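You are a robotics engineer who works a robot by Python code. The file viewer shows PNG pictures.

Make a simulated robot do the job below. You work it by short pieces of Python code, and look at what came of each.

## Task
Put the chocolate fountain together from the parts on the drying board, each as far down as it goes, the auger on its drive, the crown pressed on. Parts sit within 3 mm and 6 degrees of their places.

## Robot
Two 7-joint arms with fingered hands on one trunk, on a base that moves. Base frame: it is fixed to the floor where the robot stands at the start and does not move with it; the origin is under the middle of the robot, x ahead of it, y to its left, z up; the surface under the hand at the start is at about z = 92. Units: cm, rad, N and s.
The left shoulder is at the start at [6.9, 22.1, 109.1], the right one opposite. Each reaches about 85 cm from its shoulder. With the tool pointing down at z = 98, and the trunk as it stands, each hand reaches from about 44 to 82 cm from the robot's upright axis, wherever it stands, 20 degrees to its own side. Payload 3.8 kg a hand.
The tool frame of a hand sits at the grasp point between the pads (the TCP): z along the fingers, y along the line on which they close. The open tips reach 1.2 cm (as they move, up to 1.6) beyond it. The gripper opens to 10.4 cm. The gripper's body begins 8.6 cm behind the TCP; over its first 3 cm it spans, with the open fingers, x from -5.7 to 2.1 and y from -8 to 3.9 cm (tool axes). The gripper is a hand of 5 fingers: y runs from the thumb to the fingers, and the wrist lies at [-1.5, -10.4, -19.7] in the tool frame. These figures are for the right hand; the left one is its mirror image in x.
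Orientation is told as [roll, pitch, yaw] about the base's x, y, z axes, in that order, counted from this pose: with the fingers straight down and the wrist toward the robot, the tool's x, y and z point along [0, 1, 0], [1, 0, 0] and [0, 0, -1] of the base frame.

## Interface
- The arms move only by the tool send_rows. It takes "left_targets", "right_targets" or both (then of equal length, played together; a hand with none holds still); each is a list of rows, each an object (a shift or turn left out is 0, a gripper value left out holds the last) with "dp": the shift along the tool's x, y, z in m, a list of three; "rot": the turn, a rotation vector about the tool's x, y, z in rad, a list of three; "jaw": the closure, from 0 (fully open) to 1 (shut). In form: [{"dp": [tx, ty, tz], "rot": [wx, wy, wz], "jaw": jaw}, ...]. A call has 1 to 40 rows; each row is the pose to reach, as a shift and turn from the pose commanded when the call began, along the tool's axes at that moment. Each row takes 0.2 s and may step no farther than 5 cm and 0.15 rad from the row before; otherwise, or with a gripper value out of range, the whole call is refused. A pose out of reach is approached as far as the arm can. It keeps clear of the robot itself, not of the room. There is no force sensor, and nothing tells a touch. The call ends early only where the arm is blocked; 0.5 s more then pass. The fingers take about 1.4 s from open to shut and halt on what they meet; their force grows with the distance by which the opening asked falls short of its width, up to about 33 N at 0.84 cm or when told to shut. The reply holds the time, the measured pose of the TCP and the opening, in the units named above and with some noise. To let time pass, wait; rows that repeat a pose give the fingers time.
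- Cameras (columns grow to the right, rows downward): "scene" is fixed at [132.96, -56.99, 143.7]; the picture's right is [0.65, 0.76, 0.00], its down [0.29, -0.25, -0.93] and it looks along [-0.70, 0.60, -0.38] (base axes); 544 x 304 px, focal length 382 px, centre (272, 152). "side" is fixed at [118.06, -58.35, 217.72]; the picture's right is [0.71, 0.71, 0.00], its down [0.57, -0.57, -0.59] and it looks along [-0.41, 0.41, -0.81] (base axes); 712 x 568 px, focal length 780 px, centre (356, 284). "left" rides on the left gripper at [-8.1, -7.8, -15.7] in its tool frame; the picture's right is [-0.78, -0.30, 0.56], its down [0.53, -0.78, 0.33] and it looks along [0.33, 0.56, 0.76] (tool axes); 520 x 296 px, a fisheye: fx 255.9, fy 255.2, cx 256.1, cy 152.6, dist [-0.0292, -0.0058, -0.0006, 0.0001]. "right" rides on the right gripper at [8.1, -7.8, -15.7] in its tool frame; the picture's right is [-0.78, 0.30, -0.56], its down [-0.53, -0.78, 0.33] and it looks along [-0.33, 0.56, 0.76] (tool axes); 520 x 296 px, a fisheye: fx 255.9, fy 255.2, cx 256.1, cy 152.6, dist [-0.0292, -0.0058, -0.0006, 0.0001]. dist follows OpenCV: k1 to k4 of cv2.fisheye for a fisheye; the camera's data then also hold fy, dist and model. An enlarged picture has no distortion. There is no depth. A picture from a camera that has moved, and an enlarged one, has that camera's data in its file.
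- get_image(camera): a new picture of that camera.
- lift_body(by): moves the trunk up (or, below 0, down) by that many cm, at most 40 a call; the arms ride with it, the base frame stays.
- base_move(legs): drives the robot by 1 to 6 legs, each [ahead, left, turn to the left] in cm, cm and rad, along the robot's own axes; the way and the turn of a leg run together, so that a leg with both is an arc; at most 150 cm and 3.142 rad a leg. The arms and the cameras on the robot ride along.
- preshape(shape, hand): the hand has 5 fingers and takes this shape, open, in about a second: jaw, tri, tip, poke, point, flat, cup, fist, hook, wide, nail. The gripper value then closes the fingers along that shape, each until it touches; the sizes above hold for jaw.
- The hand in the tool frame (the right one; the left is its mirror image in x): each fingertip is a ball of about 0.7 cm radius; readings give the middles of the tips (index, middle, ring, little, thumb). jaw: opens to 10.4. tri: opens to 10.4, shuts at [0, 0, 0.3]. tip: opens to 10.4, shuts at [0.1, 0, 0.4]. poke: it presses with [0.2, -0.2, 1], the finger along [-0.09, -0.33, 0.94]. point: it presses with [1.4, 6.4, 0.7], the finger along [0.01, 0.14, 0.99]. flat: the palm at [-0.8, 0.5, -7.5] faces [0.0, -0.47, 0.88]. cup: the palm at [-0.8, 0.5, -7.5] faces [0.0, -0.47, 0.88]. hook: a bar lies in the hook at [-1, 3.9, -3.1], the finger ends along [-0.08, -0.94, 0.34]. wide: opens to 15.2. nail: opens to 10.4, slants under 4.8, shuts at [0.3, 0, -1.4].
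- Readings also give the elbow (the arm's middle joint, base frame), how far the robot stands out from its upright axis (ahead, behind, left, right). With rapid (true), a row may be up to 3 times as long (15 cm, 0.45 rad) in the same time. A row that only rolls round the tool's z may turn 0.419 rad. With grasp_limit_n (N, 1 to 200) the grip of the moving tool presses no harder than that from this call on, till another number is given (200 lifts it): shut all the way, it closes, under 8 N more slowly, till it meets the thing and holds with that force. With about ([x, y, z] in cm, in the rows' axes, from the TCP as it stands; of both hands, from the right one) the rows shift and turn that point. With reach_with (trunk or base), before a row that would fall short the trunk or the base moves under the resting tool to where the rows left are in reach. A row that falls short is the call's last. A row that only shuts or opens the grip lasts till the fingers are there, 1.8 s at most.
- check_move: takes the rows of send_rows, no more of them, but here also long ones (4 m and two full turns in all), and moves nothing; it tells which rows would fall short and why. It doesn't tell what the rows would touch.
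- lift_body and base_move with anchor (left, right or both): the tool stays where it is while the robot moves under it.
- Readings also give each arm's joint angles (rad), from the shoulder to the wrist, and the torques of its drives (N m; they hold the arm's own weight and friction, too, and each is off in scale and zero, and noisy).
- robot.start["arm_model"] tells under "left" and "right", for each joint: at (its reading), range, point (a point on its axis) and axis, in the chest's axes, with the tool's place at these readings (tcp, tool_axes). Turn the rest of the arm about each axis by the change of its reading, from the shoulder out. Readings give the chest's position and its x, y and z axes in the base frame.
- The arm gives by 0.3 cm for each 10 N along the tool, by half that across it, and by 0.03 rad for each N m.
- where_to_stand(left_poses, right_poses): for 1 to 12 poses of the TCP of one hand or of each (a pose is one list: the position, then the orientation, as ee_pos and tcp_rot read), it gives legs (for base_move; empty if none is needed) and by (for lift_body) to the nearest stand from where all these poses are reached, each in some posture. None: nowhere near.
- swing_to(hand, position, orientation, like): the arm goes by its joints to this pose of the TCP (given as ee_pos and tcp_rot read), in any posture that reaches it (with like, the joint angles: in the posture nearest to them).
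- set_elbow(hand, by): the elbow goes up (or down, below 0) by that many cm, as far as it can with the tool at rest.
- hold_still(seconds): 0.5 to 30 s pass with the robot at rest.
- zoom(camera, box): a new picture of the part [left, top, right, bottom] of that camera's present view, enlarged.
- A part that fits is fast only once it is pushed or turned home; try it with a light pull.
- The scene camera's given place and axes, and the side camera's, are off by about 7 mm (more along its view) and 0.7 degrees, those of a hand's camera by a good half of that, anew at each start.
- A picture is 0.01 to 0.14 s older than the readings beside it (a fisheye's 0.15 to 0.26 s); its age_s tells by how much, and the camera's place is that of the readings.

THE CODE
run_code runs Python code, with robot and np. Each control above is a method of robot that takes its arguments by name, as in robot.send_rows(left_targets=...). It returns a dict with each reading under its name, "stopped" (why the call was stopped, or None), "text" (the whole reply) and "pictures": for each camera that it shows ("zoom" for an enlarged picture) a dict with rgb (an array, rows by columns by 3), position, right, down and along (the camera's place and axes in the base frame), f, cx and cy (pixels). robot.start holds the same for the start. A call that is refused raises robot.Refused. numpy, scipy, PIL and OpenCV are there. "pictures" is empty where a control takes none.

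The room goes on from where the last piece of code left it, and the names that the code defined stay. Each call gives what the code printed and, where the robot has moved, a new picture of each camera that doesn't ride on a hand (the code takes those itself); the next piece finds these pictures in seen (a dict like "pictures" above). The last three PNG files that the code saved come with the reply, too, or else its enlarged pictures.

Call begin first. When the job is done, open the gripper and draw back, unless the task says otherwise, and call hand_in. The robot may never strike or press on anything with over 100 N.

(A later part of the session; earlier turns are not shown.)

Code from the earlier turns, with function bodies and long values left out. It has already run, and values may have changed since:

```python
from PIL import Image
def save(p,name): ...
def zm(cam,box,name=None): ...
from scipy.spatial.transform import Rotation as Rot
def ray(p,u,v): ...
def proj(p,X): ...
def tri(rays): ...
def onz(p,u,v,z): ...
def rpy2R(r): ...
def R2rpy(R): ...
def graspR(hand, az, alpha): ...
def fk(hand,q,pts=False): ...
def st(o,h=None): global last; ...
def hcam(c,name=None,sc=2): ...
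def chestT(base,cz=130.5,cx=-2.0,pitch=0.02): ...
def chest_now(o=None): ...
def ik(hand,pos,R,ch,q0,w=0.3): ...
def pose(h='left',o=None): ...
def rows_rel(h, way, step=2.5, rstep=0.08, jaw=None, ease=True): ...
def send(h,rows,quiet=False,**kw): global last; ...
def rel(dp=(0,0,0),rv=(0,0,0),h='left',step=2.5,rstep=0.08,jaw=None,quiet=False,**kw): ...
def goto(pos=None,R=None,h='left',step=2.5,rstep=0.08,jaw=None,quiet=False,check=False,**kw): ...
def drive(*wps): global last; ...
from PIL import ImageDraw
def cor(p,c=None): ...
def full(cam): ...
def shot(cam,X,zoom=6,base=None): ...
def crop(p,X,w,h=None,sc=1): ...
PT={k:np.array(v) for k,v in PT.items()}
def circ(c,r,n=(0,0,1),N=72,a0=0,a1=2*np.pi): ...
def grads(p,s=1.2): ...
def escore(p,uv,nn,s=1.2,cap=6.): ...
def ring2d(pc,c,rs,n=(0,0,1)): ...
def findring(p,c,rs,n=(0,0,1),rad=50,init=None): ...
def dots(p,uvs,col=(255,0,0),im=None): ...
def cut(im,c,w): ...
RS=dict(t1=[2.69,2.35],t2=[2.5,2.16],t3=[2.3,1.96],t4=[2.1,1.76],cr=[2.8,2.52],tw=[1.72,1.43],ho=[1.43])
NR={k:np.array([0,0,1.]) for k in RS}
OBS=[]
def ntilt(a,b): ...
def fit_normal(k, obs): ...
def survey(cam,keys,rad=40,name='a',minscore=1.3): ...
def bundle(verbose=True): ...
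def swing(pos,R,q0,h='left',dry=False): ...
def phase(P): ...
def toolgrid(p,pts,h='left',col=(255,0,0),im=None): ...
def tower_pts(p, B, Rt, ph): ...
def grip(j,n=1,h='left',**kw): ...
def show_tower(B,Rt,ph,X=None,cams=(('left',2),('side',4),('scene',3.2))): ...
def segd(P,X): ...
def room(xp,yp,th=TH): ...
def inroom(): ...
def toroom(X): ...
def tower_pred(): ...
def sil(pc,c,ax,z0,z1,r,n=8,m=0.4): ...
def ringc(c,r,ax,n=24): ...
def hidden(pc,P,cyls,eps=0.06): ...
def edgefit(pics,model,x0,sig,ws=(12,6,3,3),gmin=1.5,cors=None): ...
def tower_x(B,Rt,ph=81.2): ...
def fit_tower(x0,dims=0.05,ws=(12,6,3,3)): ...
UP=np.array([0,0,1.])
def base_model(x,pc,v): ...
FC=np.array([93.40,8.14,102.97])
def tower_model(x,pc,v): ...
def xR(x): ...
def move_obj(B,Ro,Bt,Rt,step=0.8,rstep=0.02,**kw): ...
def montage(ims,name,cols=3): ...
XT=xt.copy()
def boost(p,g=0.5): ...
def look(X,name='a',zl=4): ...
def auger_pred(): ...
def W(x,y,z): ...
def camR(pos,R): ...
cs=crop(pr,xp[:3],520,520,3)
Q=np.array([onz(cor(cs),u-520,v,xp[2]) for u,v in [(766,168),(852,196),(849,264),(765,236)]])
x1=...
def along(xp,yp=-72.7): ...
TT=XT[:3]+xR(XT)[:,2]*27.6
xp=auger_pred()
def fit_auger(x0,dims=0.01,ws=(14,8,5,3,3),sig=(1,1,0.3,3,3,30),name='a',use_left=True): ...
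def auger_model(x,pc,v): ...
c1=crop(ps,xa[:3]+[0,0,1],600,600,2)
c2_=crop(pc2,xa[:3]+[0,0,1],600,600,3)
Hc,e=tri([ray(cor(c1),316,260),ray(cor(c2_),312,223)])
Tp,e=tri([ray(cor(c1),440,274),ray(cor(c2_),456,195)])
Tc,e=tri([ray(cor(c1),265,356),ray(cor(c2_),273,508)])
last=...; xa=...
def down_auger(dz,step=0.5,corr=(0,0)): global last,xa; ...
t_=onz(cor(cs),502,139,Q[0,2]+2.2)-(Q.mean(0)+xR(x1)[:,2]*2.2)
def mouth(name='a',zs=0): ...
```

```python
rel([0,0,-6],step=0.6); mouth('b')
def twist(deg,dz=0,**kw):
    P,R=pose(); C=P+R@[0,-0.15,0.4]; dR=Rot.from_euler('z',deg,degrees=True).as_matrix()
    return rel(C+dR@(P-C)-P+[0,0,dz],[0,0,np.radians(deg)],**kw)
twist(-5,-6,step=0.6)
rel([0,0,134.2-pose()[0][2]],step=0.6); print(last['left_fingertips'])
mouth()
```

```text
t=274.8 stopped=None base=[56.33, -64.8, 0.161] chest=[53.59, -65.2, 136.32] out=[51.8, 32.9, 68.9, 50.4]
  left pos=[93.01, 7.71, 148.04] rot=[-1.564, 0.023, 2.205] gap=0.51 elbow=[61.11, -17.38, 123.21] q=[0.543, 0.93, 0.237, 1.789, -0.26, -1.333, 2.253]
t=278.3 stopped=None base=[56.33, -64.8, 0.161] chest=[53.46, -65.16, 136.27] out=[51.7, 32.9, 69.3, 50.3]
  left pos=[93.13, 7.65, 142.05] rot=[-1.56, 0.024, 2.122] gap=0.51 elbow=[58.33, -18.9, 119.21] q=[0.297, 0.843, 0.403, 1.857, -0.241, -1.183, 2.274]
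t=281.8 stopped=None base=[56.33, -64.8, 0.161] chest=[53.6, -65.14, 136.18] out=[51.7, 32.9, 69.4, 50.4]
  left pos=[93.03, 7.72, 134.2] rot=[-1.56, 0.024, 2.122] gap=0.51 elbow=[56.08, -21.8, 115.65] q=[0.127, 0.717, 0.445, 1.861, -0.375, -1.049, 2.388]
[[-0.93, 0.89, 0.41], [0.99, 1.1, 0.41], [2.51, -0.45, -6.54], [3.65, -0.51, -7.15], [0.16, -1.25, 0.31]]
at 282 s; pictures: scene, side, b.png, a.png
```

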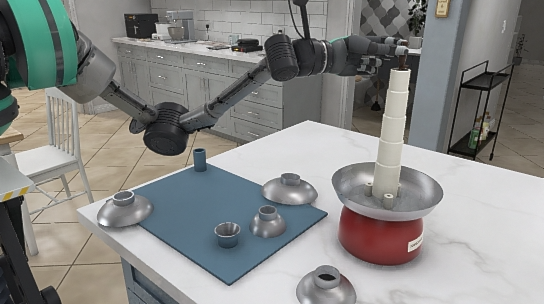

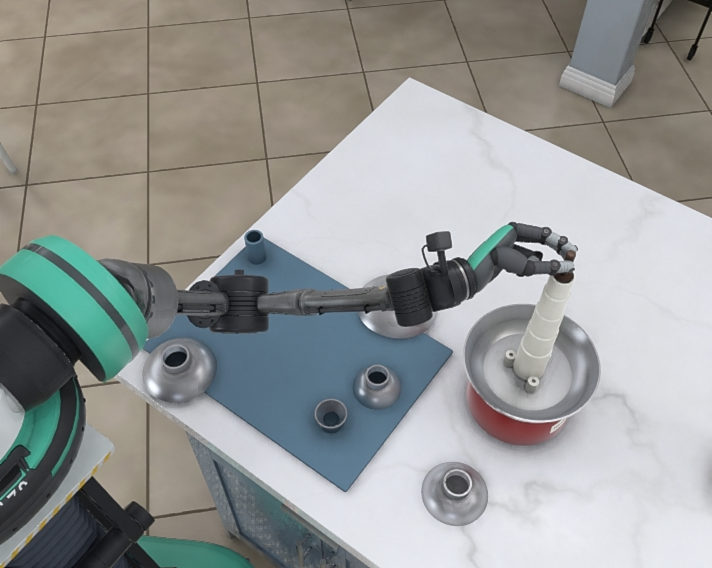

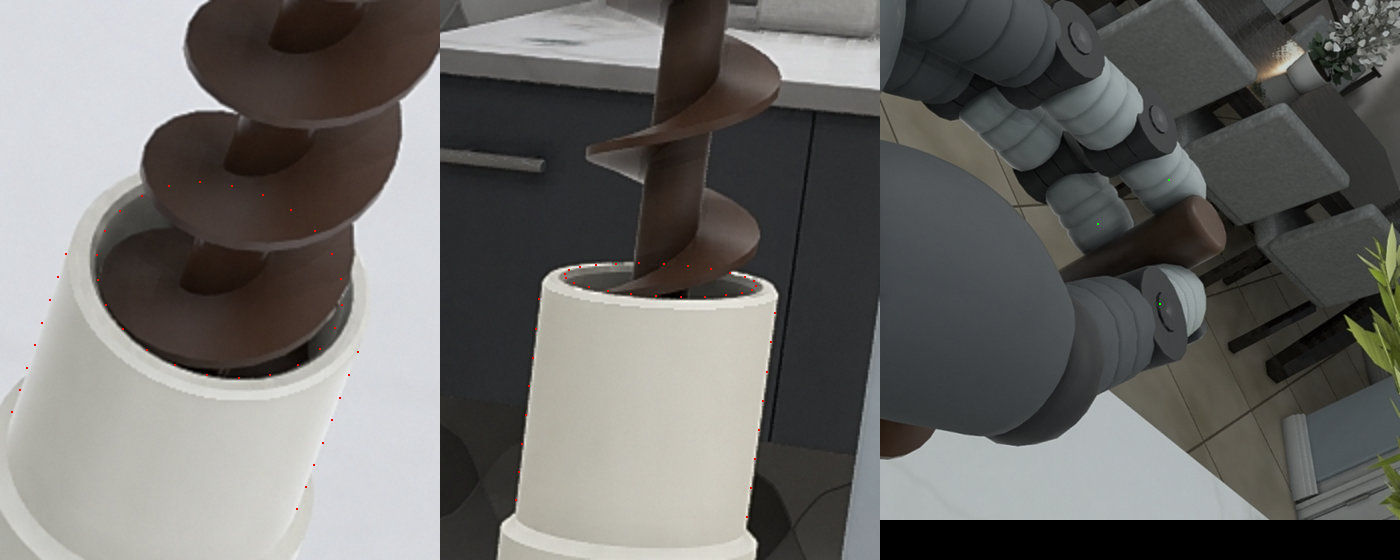

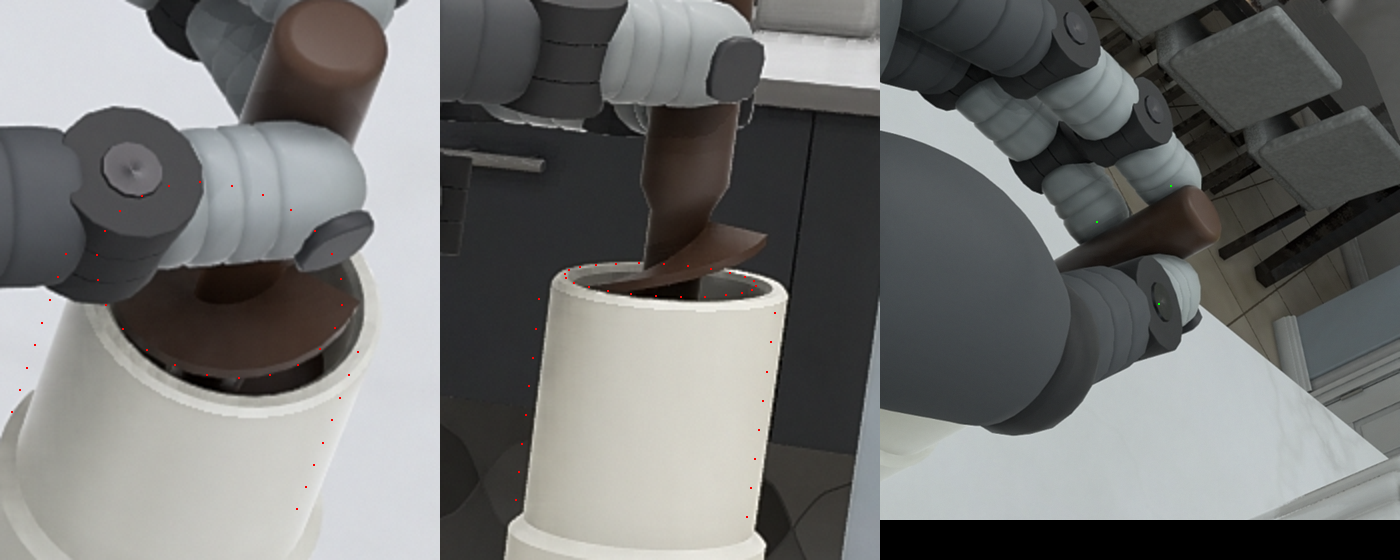

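```python
def tower_now(name='a'):
    pics=[shot('side',XT[:3]+[0,0,3]),shot('side',XT[:3]+[0,0,22]),shot('scene',XT[:3]+[0,0,3]),shot('scene',XT[:3]+[0,0,23],zoom=5)]
    x,sd,ims,q=edgefit(pics,tower_model,XT,[1,1,1,3,3,5]+[0.005]*5,(14,8,5,3,3))
    top=x[:3]+xR(x)[:,2]*27.6; print('tower',x[:6],'top shift',top-TT,q)
    if name: montage(ims,name,2)
    return x,top
x,top=tower_now(None)
d=(TT-top)[:2]; rel([*(d*1.3),0],step=0.2)
x,top=tower_now()
```

```text
tower [ 93.368   8.145 103.028   0.43    0.542  76.839] top shift [ 0.241 -0.121  0.024] (483, 0.2575998155169871)
t=282.5 stopped=None base=[56.33, -64.8, 0.161] chest=[53.59, -65.13, 136.18] out=[51.7, 32.9, 69.5, 50.4]
  left pos=[92.92, 7.81, 134.11] rot=[-1.56, 0.025, 2.12] gap=0.51 elbow=[55.41, -21.99, 115.56] q=[0.115, 0.714, 0.456, 1.866, -0.37, -1.045, 2.384]
tower [ 93.371   8.148 102.991   0.27    0.021  76.806] top shift [-0.007 -0.042 -0.011] (484, 0.252605109713087)
at 283 s; pictures: scene, side, a.png
```

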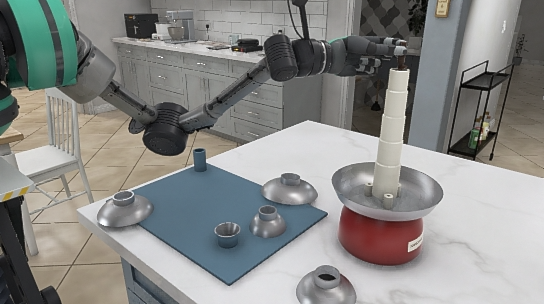

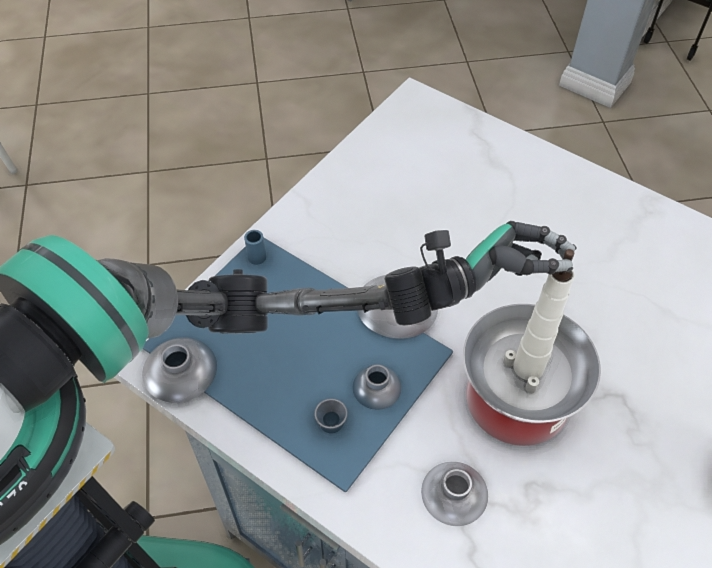

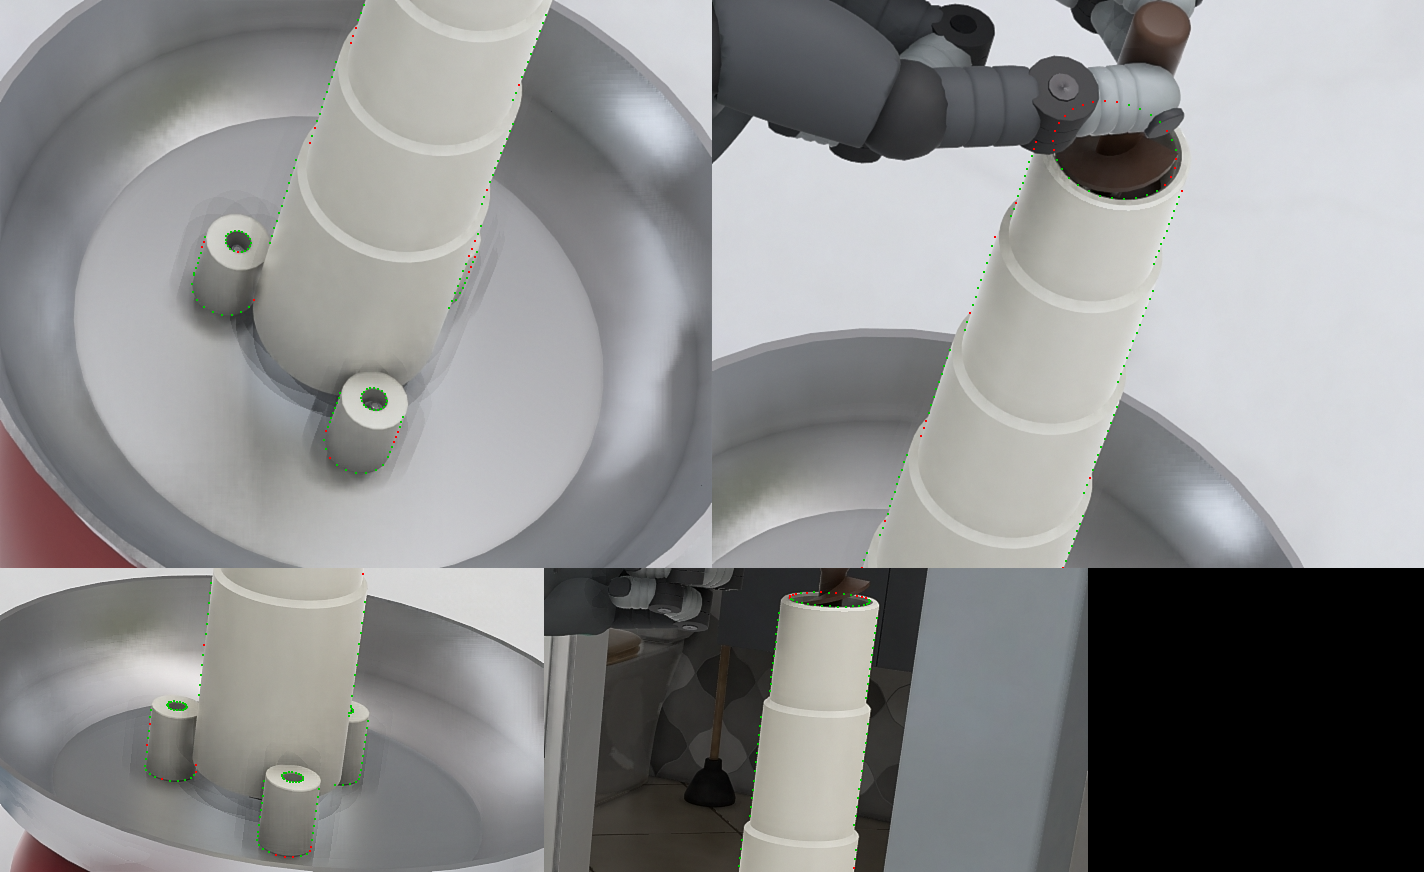

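```python
def atop(name='a',guess=None):
    g=np.r_[TT[:2],guess or pose()[0][2]+1.35]
    ims=[]
    for c,sc in (('side',2),('scene',3)):
        p=shot(c,g-[0,0,1]); q=crop(p,g-[0,0,1],500,600,sc); pc=cor(q); im=Image.fromarray(boost(q,0.8)['rgb']); d=ImageDraw.Draw(im)
        if c=='scene':
            for z in np.arange(130.5,136.1,0.5):
                u,v=proj(pc,np.r_[TT[:2],z])[0]; d.line([u+70,v,u+110,v],fill=(255,0,0)); d.text((u+114,v-5),'%.1f'%z,fill=(255,60,60))
        ims.append(dots(q,proj(pc,circ(g,0.6,N=20)),(0,255,0),im))
    p=shot('left',g,zoom=4)
    if p is not None: ims.append(toolgrid(p,last['left_fingertips'],col=(0,255,0)))
    montage(ims,name,3)
atop('b')
rel([0,0,-1.6],step=0.2); print(last['left_fingertips'],last['left_joint torques'])
atop('a')
x,top=tower_now(None)
```

```text
t=284.8 stopped=None base=[56.33, -64.8, 0.161] chest=[53.55, -65.2, 136.24] out=[51.7, 32.9, 69.5, 50.3]
  left pos=[92.86, 7.76, 132.52] rot=[-1.558, 0.026, 2.122] gap=0.47 elbow=[55.19, -22.84, 114.92] q=[0.087, 0.7, 0.454, 1.859, -0.396, -1.023, 2.419]
[[-0.9, 1.05, 0.36], [0.78, 1.1, 0.43], [2.51, -0.45, -6.54], [3.65, -0.51, -7.15], [0.02, -1.21, 0.32]] [10.83, 9.75, 3.45, 7.81, -0.74, 1.15, -0.14]
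tower [ 93.367   8.149 102.993   0.298   0.101  76.785] top shift [ 0.028 -0.054 -0.009] (488, 0.25384458293048057)
at 285 s; pictures: scene, side, b.png, a.png
```

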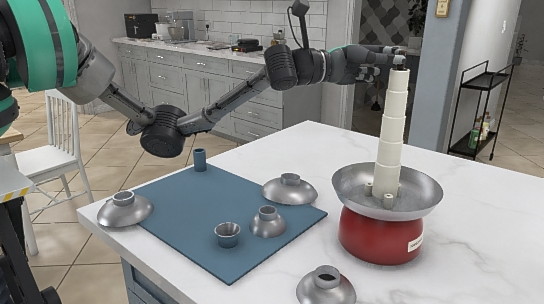

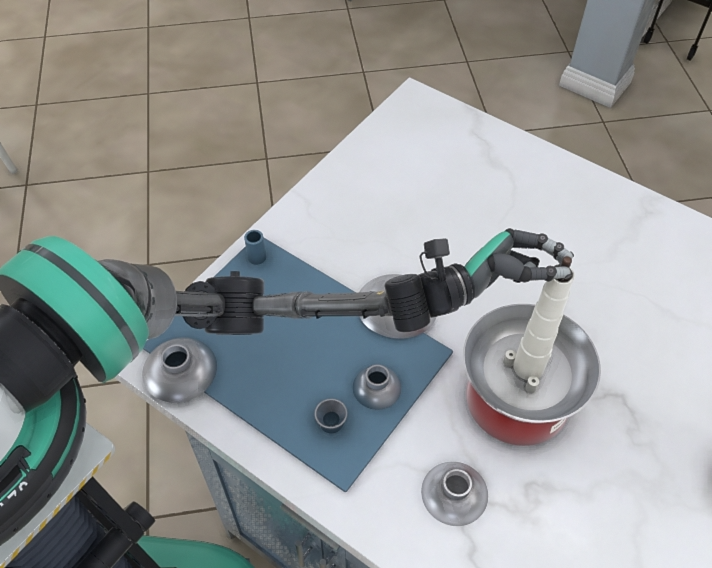

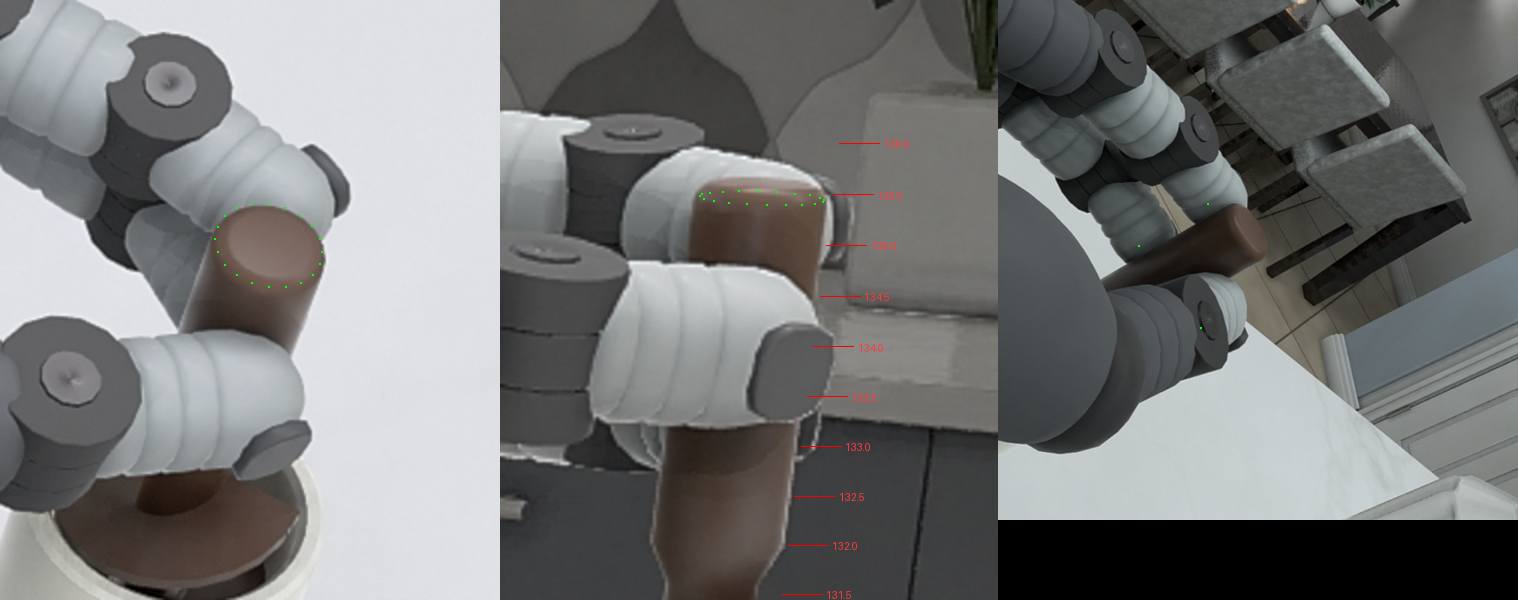

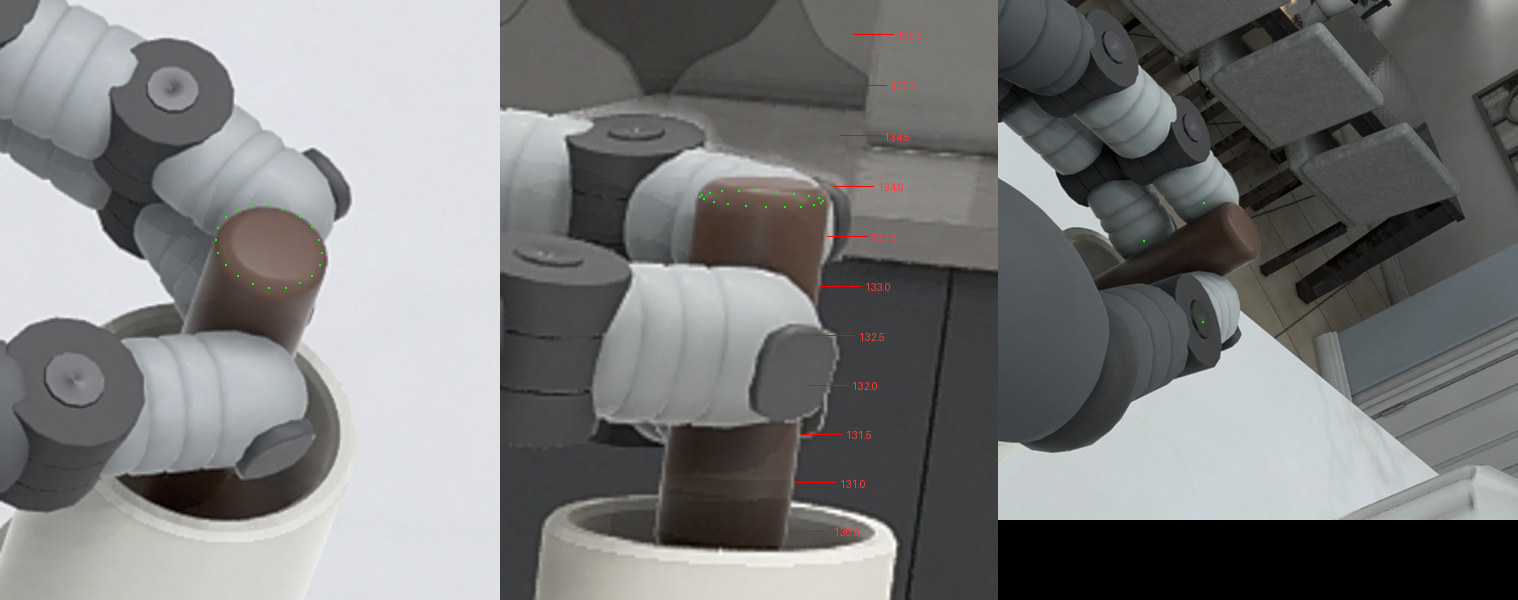

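```python
rel([0,0,-0.35],step=0.15); atop('b')
grip(0.8); grip(0.55)
last=robot.hold_still(seconds=0.5)
atop('a',133.0)
```

```text
t=285.6 stopped=None base=[56.33, -64.8, 0.161] chest=[53.56, -65.21, 136.26] out=[51.8, 32.9, 69.6, 50.3]
  left pos=[92.84, 7.9, 132.22] rot=[-1.561, 0.026, 2.123] gap=0.47 elbow=[55.03, -22.44, 114.62] q=[0.084, 0.696, 0.456, 1.855, -0.401, -1.016, 2.423]
gap 1.69 [[-0.94, 1.7, 0.39], [0.91, 1.65, 0.43], [2.45, -0.71, -5.61], [3.63, -0.77, -6.27], [0.16, -1.96, 0.39]] None
gap 4.53 [[-0.87, 3.02, 0.43], [0.93, 2.92, 0.39], [2.51, -0.67, -5.5], [3.58, -0.82, -6.22], [0.01, -3.18, 0.3]] None
at 289 s; pictures: scene, side, b.png, a.png
```

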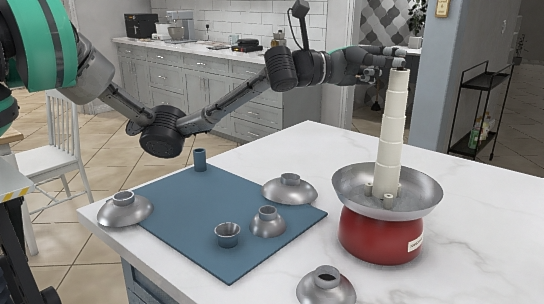

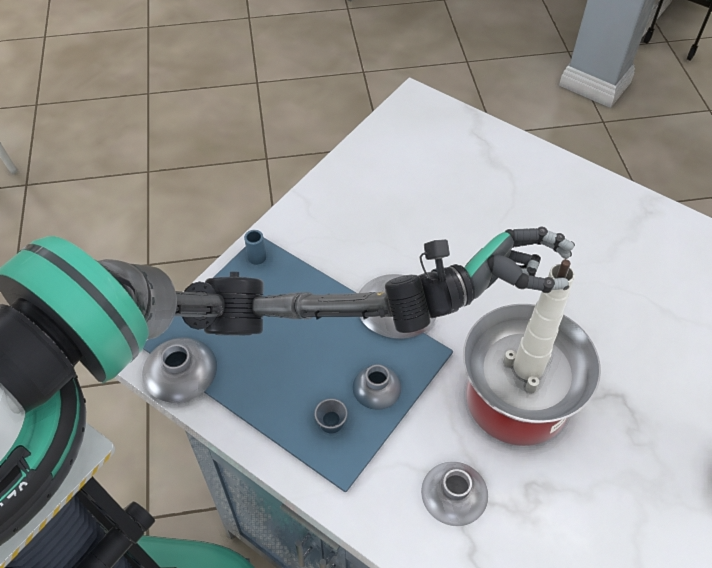

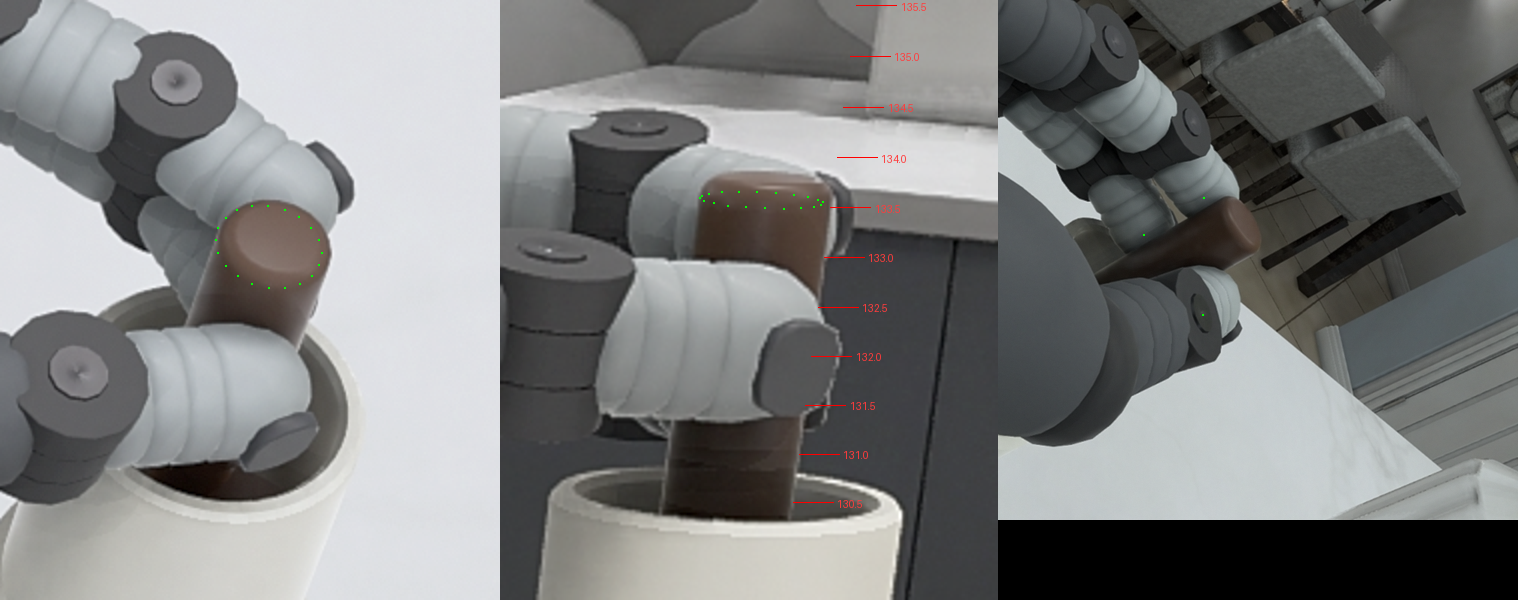

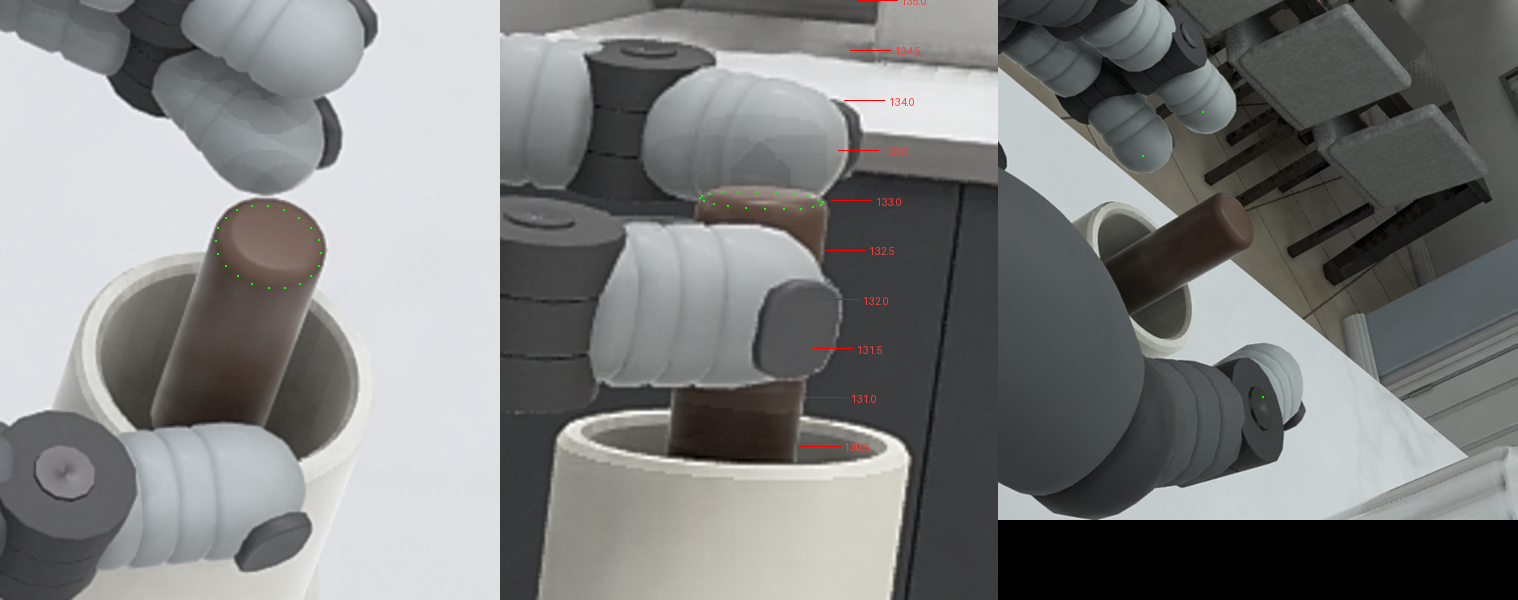

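```python
grip(0.3)
P,R=pose(); rel(-R[:,2]*7+[0,0,1],step=1.5,quiet=True); rel([-4,-4,8],step=2)
def tier_model(x,pc,v):
    # x: top centre, tilts(2), ro, ri, hc, Rr, H
    C=x[:3]; ax=Rot.from_euler('xy',np.radians(x[3:5])).as_matrix()[:,2]; ro,ri,hc,Rr,H=x[5:10]
    cd=pc['position']-C; el=np.arcsin(cd@ax/np.linalg.norm(cd)); cd=cd-ax*(cd@ax); cd/=np.linalg.norm(cd)
    Ps=[];Ts=[];vs=[]
    def add(a_,t_,v_=None): Ps.append(a_);Ts.append(t_);vs.append(np.ones(len(a_),bool) if v_ is None else v_)
    a_,t_=ringc(C,ro,ax,48); add(a_,t_,None if el>0.05 else (a_-C)@cd>0)
    a_,t_=ringc(C,ri,ax,48); add(a_,t_,np.full(48,el>0.1))
    add(*sil(pc,C,ax,-hc,0,ro,6,0.2))
    a_,t_=ringc(C-ax*hc,ro,ax,48); add(a_,t_,(a_-C)@cd>0.5)
    a_,t_=ringc(C-ax*H,Rr,ax,120); add(a_,t_,(a_-C)@cd>(0.1*Rr if el<0.75 else -0.35*Rr))
    return np.vstack(Ps),np.vstack(Ts),np.concatenate(vs)
TI={}; allims=[]
for k,Rr in dict(t1=7.7,t2=6.5,t3=5.4,t4=4.25).items():
    pics=[shot('side',PT[k]-[0,0,2.5]),shot('scene',PT[k]-[0,0,2.5],zoom=5)]+[o[0] for o in OBS if o[1]==k and o[0]['cam']=='left']
    n=NR[k]
    x,sd,ims,q=edgefit(pics,tier_model,np.r_[PT[k],-np.degrees(n[1]),np.degrees(n[0]),RS[k],1.8,Rr,4.8],[.2,.2,.2,5,5,.1,.1,.4,.4,.4],ws=(12,8,5,3,3))
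    TI[k]=x; print(k,x,q); allims+=[ims[0].crop((70,60,640,520)),ims[1]]
montage(allims[:4],'a',2); montage(allims[4:],'b',2)
```

```text
gap 7.12 [[-0.92, 4.32, 0.45], [0.85, 4.24, 0.36], [2.51, -0.67, -5.5], [3.58, -0.82, -6.22], [0.0, -4.44, 0.32]] None
t=293.2 stopped=None base=[56.33, -64.8, 0.161] chest=[53.46, -65.12, 136.31] out=[51.7, 32.9, 65.3, 50.4]
  left pos=[82.79, 0.05, 141.45] rot=[-1.561, 0.024, 2.12] gap=7.11 elbow=[50.93, -22.93, 115.06] q=[-0.098, 0.693, 0.766, 2.349, -0.14, -1.344, 2.182]
t1 [64.052  8.285 97.254 -5.682 -0.997  2.4    2.398  2.637  8.027  4.604] (926, 0.534156695389837)
t2 [ 45.53  -30.916  97.567   0.016   0.04    2.189   2.191   1.874   6.815   4.618] (977, 0.27456675671730657)
t3 [ 96.669 -12.871  96.606   0.17    0.123   2.297   1.999   1.571   5.61    4.674] (1068, 0.48485748981145577)
t4 [73.935 -8.08  97.56   0.002  0.009  1.792  1.793  2.106  4.417  4.612] (972, 0.25730771308473166)
at 293 s; pictures: scene, side, a.png, b.png
```

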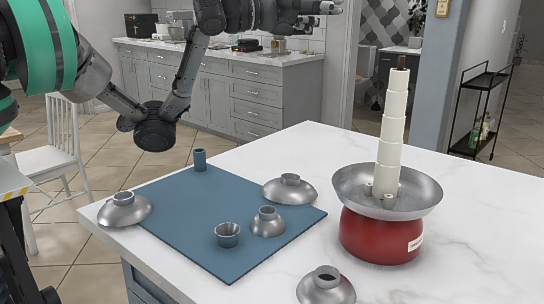

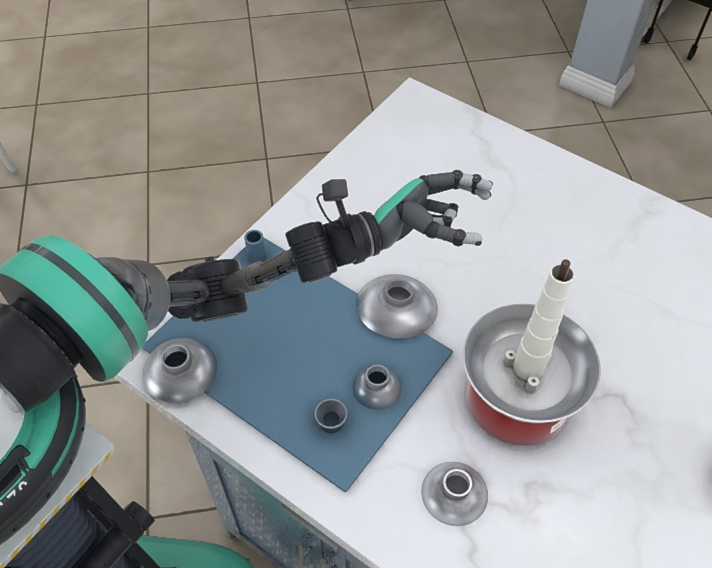

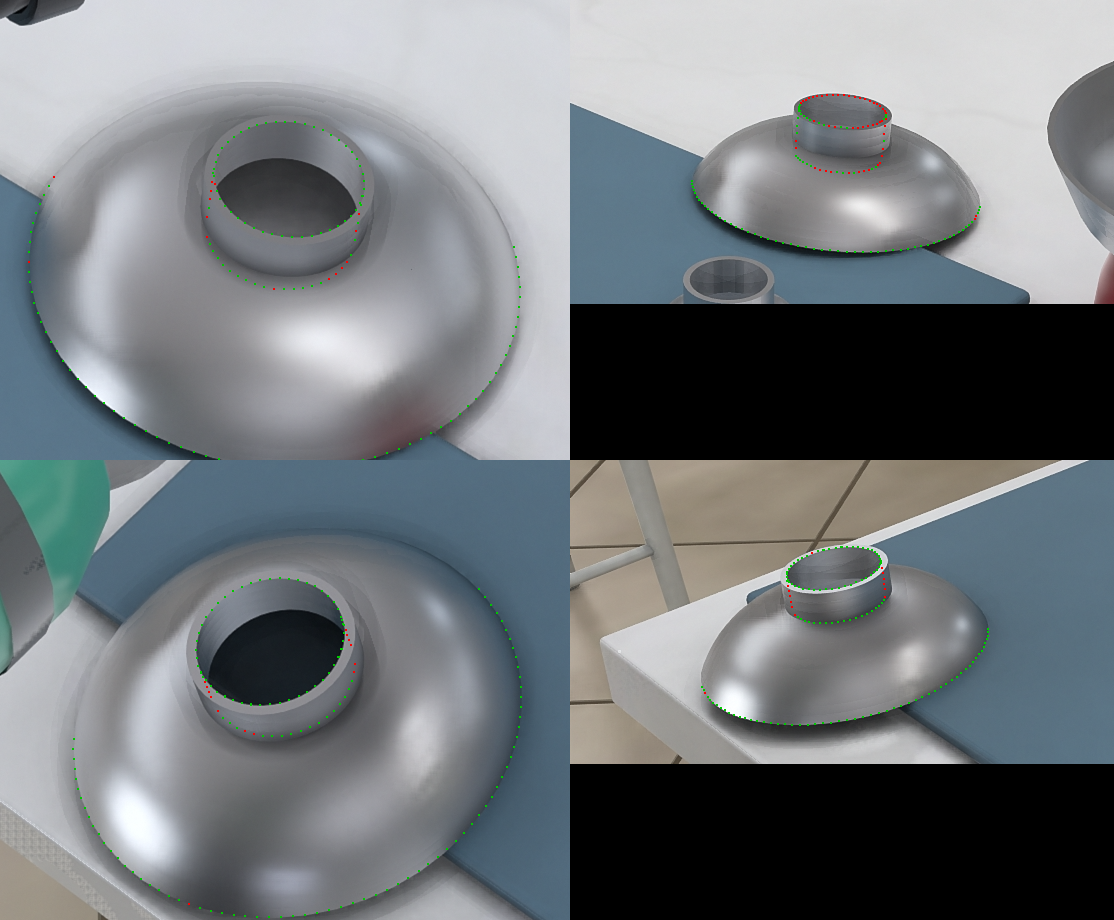

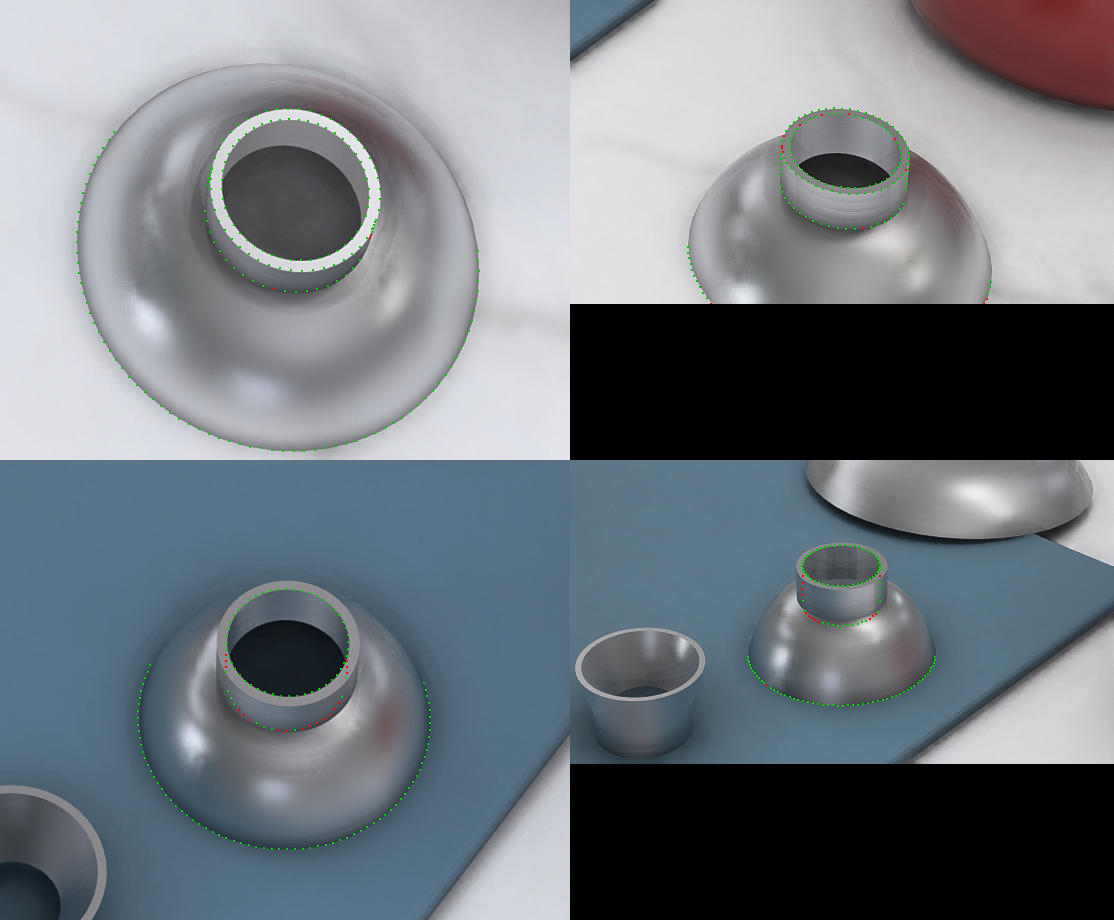

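```python
DIM=dict(t1=[2.7,2.4,1.55,8.02,4.61],t2=[2.5,2.2,1.55,6.81,4.61],t3=[2.3,2.0,1.55,5.61,4.61],t4=[2.1,1.8,1.55,4.41,4.61])
for k in TI: TI[k][5:]=DIM[k]
TI['t3'][3:5]=0
AL=30
def tiltR(x): return Rot.from_euler('xy',np.radians(x[3:5])).as_matrix()
def tier_grasp(x,az,al=None,dz=-0.22):
    al=al or AL; Rt=tiltR(x); h=np.array([np.cos(np.radians(az)),np.sin(np.radians(az)),0])
    return x[:3]+Rt@(UP*dz-h*0.35*np.sin(np.radians(al))),Rt@graspR('left',az,al)
q0=last['left_joint angles']
for az in (20,40,60):
    print('az',az)
    P,R=tier_grasp(TI['t1'],az); swing(P,R,q0,dry=True)
    for z in (139,112.5): swing([*FC[:2],z],graspR('left',az,AL),q0,dry=True)
P,R=tier_grasp(TI['t1'],40)
print(goto(P+[0,0,15],R,check=True))
```

```text
az 20
ik err 0.00 marg 0.63 [-0.26  0.23  1.16  1.73  0.29 -1.11  0.9 ] elbow [ 46. -35. 109.]
ik err 0.00 marg 0.36 [ 1.8   1.32 -1.28  1.3   0.76 -1.65  1.68] elbow [ 59. -14. 139.]
ik err 0.00 marg 0.64 [ 0.53  0.37  0.6   1.47 -0.37 -1.37  1.17] elbow [ 67. -28. 115.]
az 40
ik err 0.00 marg 0.60 [-0.18  0.2   1.06  1.77 -0.09 -1.24  1.32] elbow [ 49. -35. 108.]
ik err 0.00 marg 0.17 [ 1.89  1.16 -1.43  1.15  0.66 -1.83  1.96] elbow [ 63. -15. 141.]
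ik err 0.00 marg 0.61 [ 0.75  0.21  0.68  1.33 -0.86 -1.38  1.42] elbow [ 73. -32. 117.]
az 60
ik err 0.00 marg 0.53 [ 0.1   0.13  1.08  1.71 -0.53 -1.36  1.51] elbow [ 57. -36. 108.]
ik err 0.01 marg 0.25 [ 1.5   0.35  0.45  0.83 -1.28 -1.76  1.57] elbow [ 79. -27. 137.]
ik err 0.01 marg 0.56 [ 0.96  0.16  0.77  1.06 -1.25 -1.44  1.78] elbow [ 77. -32. 122.]
every row is in reach
left fingertips at the last pose, as now bent (base frame): [[61.9, 12.2, 111.6], [60.7, 11.1, 110.8], [60.5, 5.0, 115.7], [59.6, 4.1, 115.8], [66.8, 5.0, 112.0]]
at 293 s; pictures: scene, side
```

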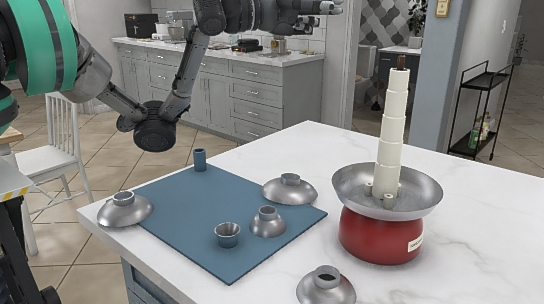

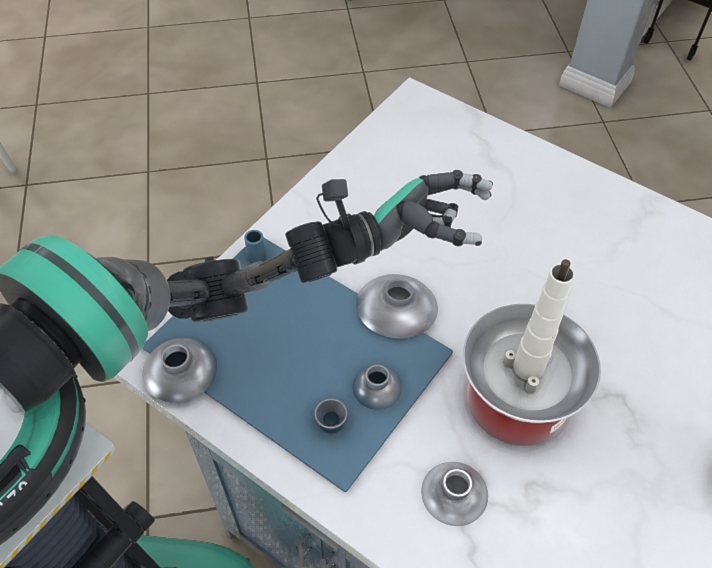

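```python
def fit_tier(x0,cams=('side','scene','left'),ws=(10,6,3,3),name='a',sig=(1,1,1,5,5),dims=0.003,model=None,zl=3):
    pics=[]
    for c in cams:
        p=shot(c,x0[:3]-[0,0,2.3],zoom={'side':5 if x0[8]>7.5 and x0[2]>115 else 6,'scene':4 if x0[8]>6.5 else 5,'left':zl,'right':5}[c])
        if p is not None: pics.append(p)
    x,sd,ims,q=edgefit(pics,model or tier_model,x0,list(sig)+[dims]*(len(x0)-5),ws)
    print('x',x[:5],'sd',sd[:5],q)
    for p,im in zip(pics,ims): toolgrid(p,last['left_fingertips'],col=(0,0,255),im=im)
    if name: montage([im.crop((60,0,652,568)) if p['cam']=='side' else im for p,im in zip(pics,ims)],name,3)
    return x
def inhand(x):
    P,R=pose(); return R.T@(x[:3]-P),R.T@tiltR(x)[:,2]
def frominhand(ih,x):
    P,R=pose(); n=R@ih[1]; return np.r_[P+R@ih[0],-np.degrees(np.arcsin(n[1])),np.degrees(np.arctan2(n[0],n[2])),x[5:]]
P,R=tier_grasp(TI['t1'],25)
goto(P+[0,0,18],R,jaw=0.25)
goto(P+tiltR(TI['t1'])[:,2]*4,R,step=1.5)
xl=fit_tier(TI['t1'],cams=('left',),sig=(1,1,0.02,0.2,0.2),name='b')
x=fit_tier(TI['t1'])
```

```text
t=296.7 stopped=None base=[56.33, -64.8, 0.161] chest=[53.45, -65.1, 136.25] out=[51.7, 32.9, 77.6, 50.4]
  left pos=[63.92, 8.28, 115.06] rot=[-0.497, 0.1, 2.01] gap=7.76 elbow=[39.15, -26.5, 116.85] q=[-0.581, 0.585, 1.26, 1.991, 0.527, -1.515, 1.312]
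t=299.5 stopped=None base=[56.33, -64.8, 0.161] chest=[53.46, -65.12, 136.31] out=[51.7, 32.9, 77.9, 50.4]
  left pos=[63.56, 8.53, 100.89] rot=[-0.494, 0.091, 2.003] gap=7.76 elbow=[39.27, -30.7, 113.74] q=[-0.567, 0.41, 1.04, 1.82, 0.37, -1.143, 1.316]
x [64.054  8.379 97.397 -4.78   0.937] sd [0.015 0.02  0.052 0.3   0.22 ] (143, 0.5485887561441246)
x [64.046  8.309 97.226 -5.464 -0.67 ] sd [0.009 0.01  0.014 0.12  0.114] (476, 0.49625810408021964)
at 300 s; pictures: scene, side, b.png, a.png
```

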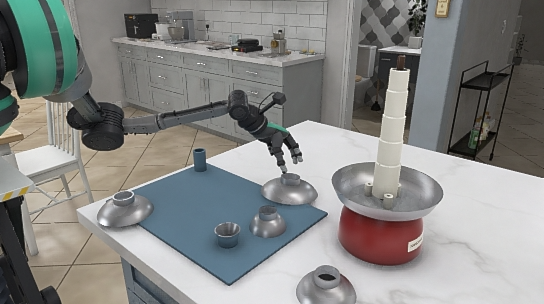

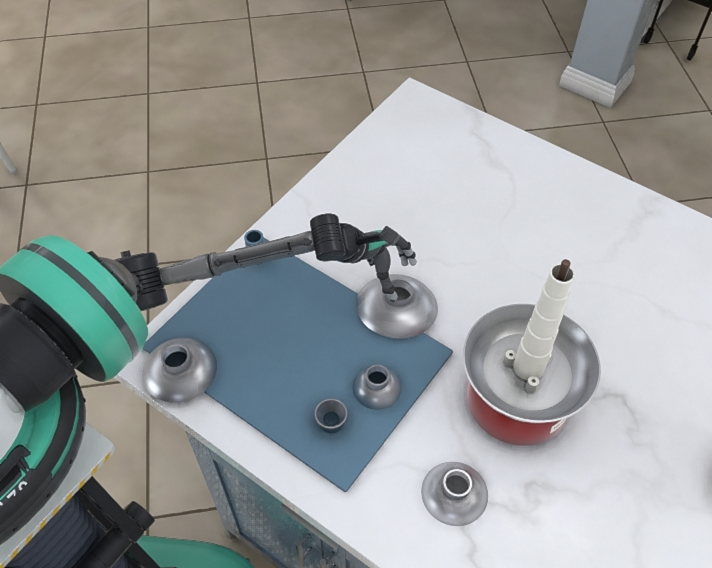

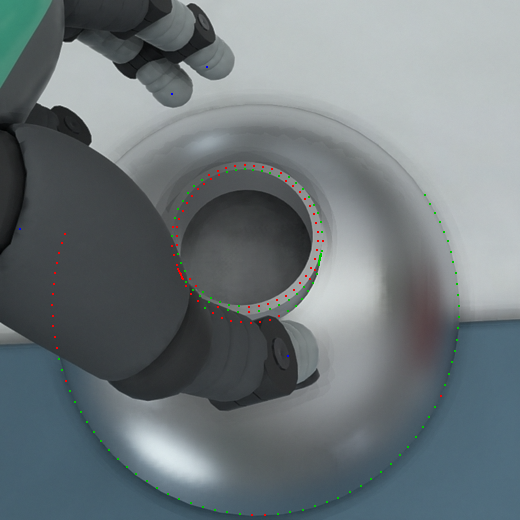

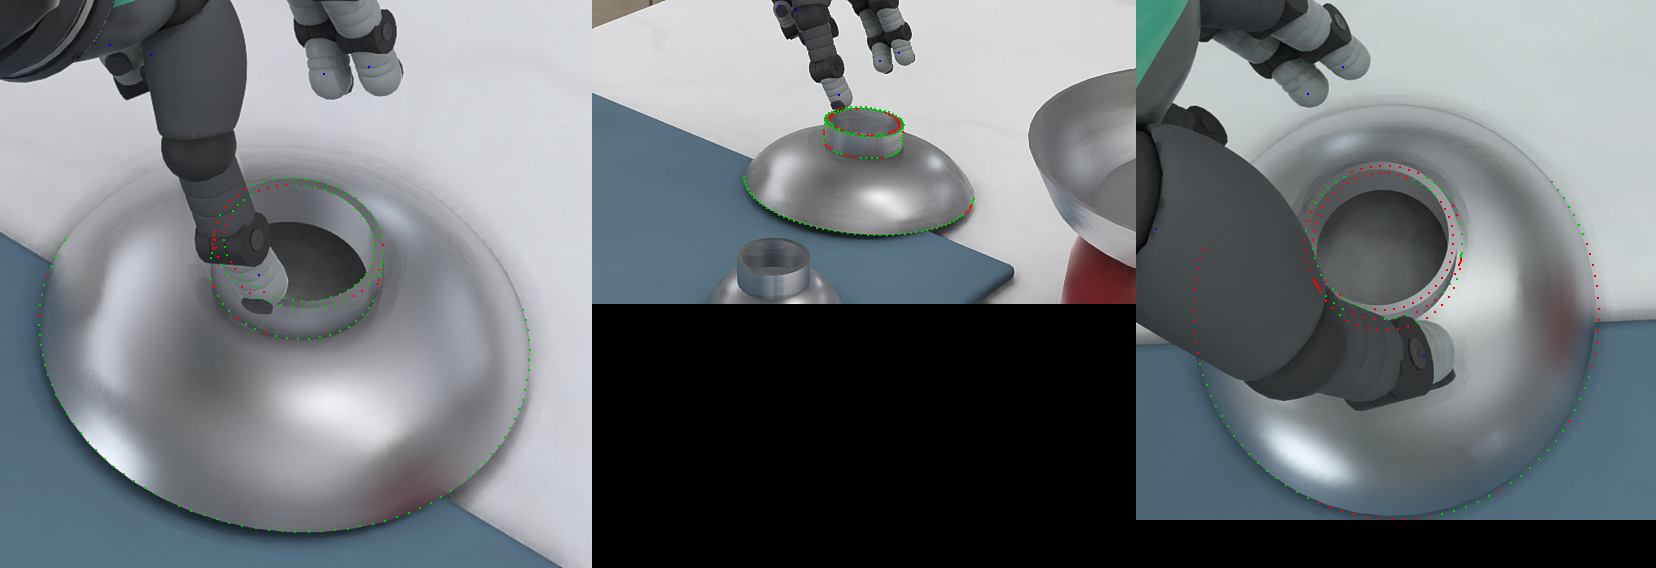

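```python
def settle_to(P,R,tol=0.13,n=3,step=1.0,**kw):
    for i in range(n):
        goto(P,R if i==0 else None,step=step,quiet=True,**kw)
        e=np.array(P)-pose()[0]
        if np.abs(e).max()<tol: break
    print('err',e,'rot err',np.degrees(Rot.from_matrix(R@pose()[1].T).as_rotvec())); st(last,'left')
def look2(X,name='a'):
    ims=[]
    for c,sc in (('side',2),('scene',3)):
        p=shot(c,X); q=crop(p,X,620,520,sc); ims.append(toolgrid(q,last['left_fingertips'],col=(0,255,0)))
    p=shot('left',X,zoom=3.5); ims.append(toolgrid(p,last['left_fingertips'],col=(0,255,0)))
    montage(ims,name,3)
P,R=tier_grasp(TI['t1'],25)
settle_to(P+[-0.03,0.05,0],R)
grip(0.38)
look2(TI['t1'][:3])
```

```text
err [-0.073  0.03   0.04 ] rot err [ 0.026  0.049 -0.144]
t=301.7 stopped=None base=[56.33, -64.8, 0.161] chest=[53.46, -65.12, 136.31] out=[51.7, 32.9, 77.6, 50.4]
  left pos=[63.94, 8.21, 97.0] rot=[-0.498, 0.098, 2.01] gap=7.76 elbow=[39.96, -31.85, 112.46] q=[-0.531, 0.372, 0.986, 1.751, 0.316, -1.059, 1.326]
gap 6.34 [[-0.94, 3.9, 0.44], [0.81, 3.78, 0.29], [2.51, -0.67, -5.5], [3.58, -0.82, -6.22], [0.06, -3.88, 0.28]] None
at 303 s; pictures: scene, side, a.png
```

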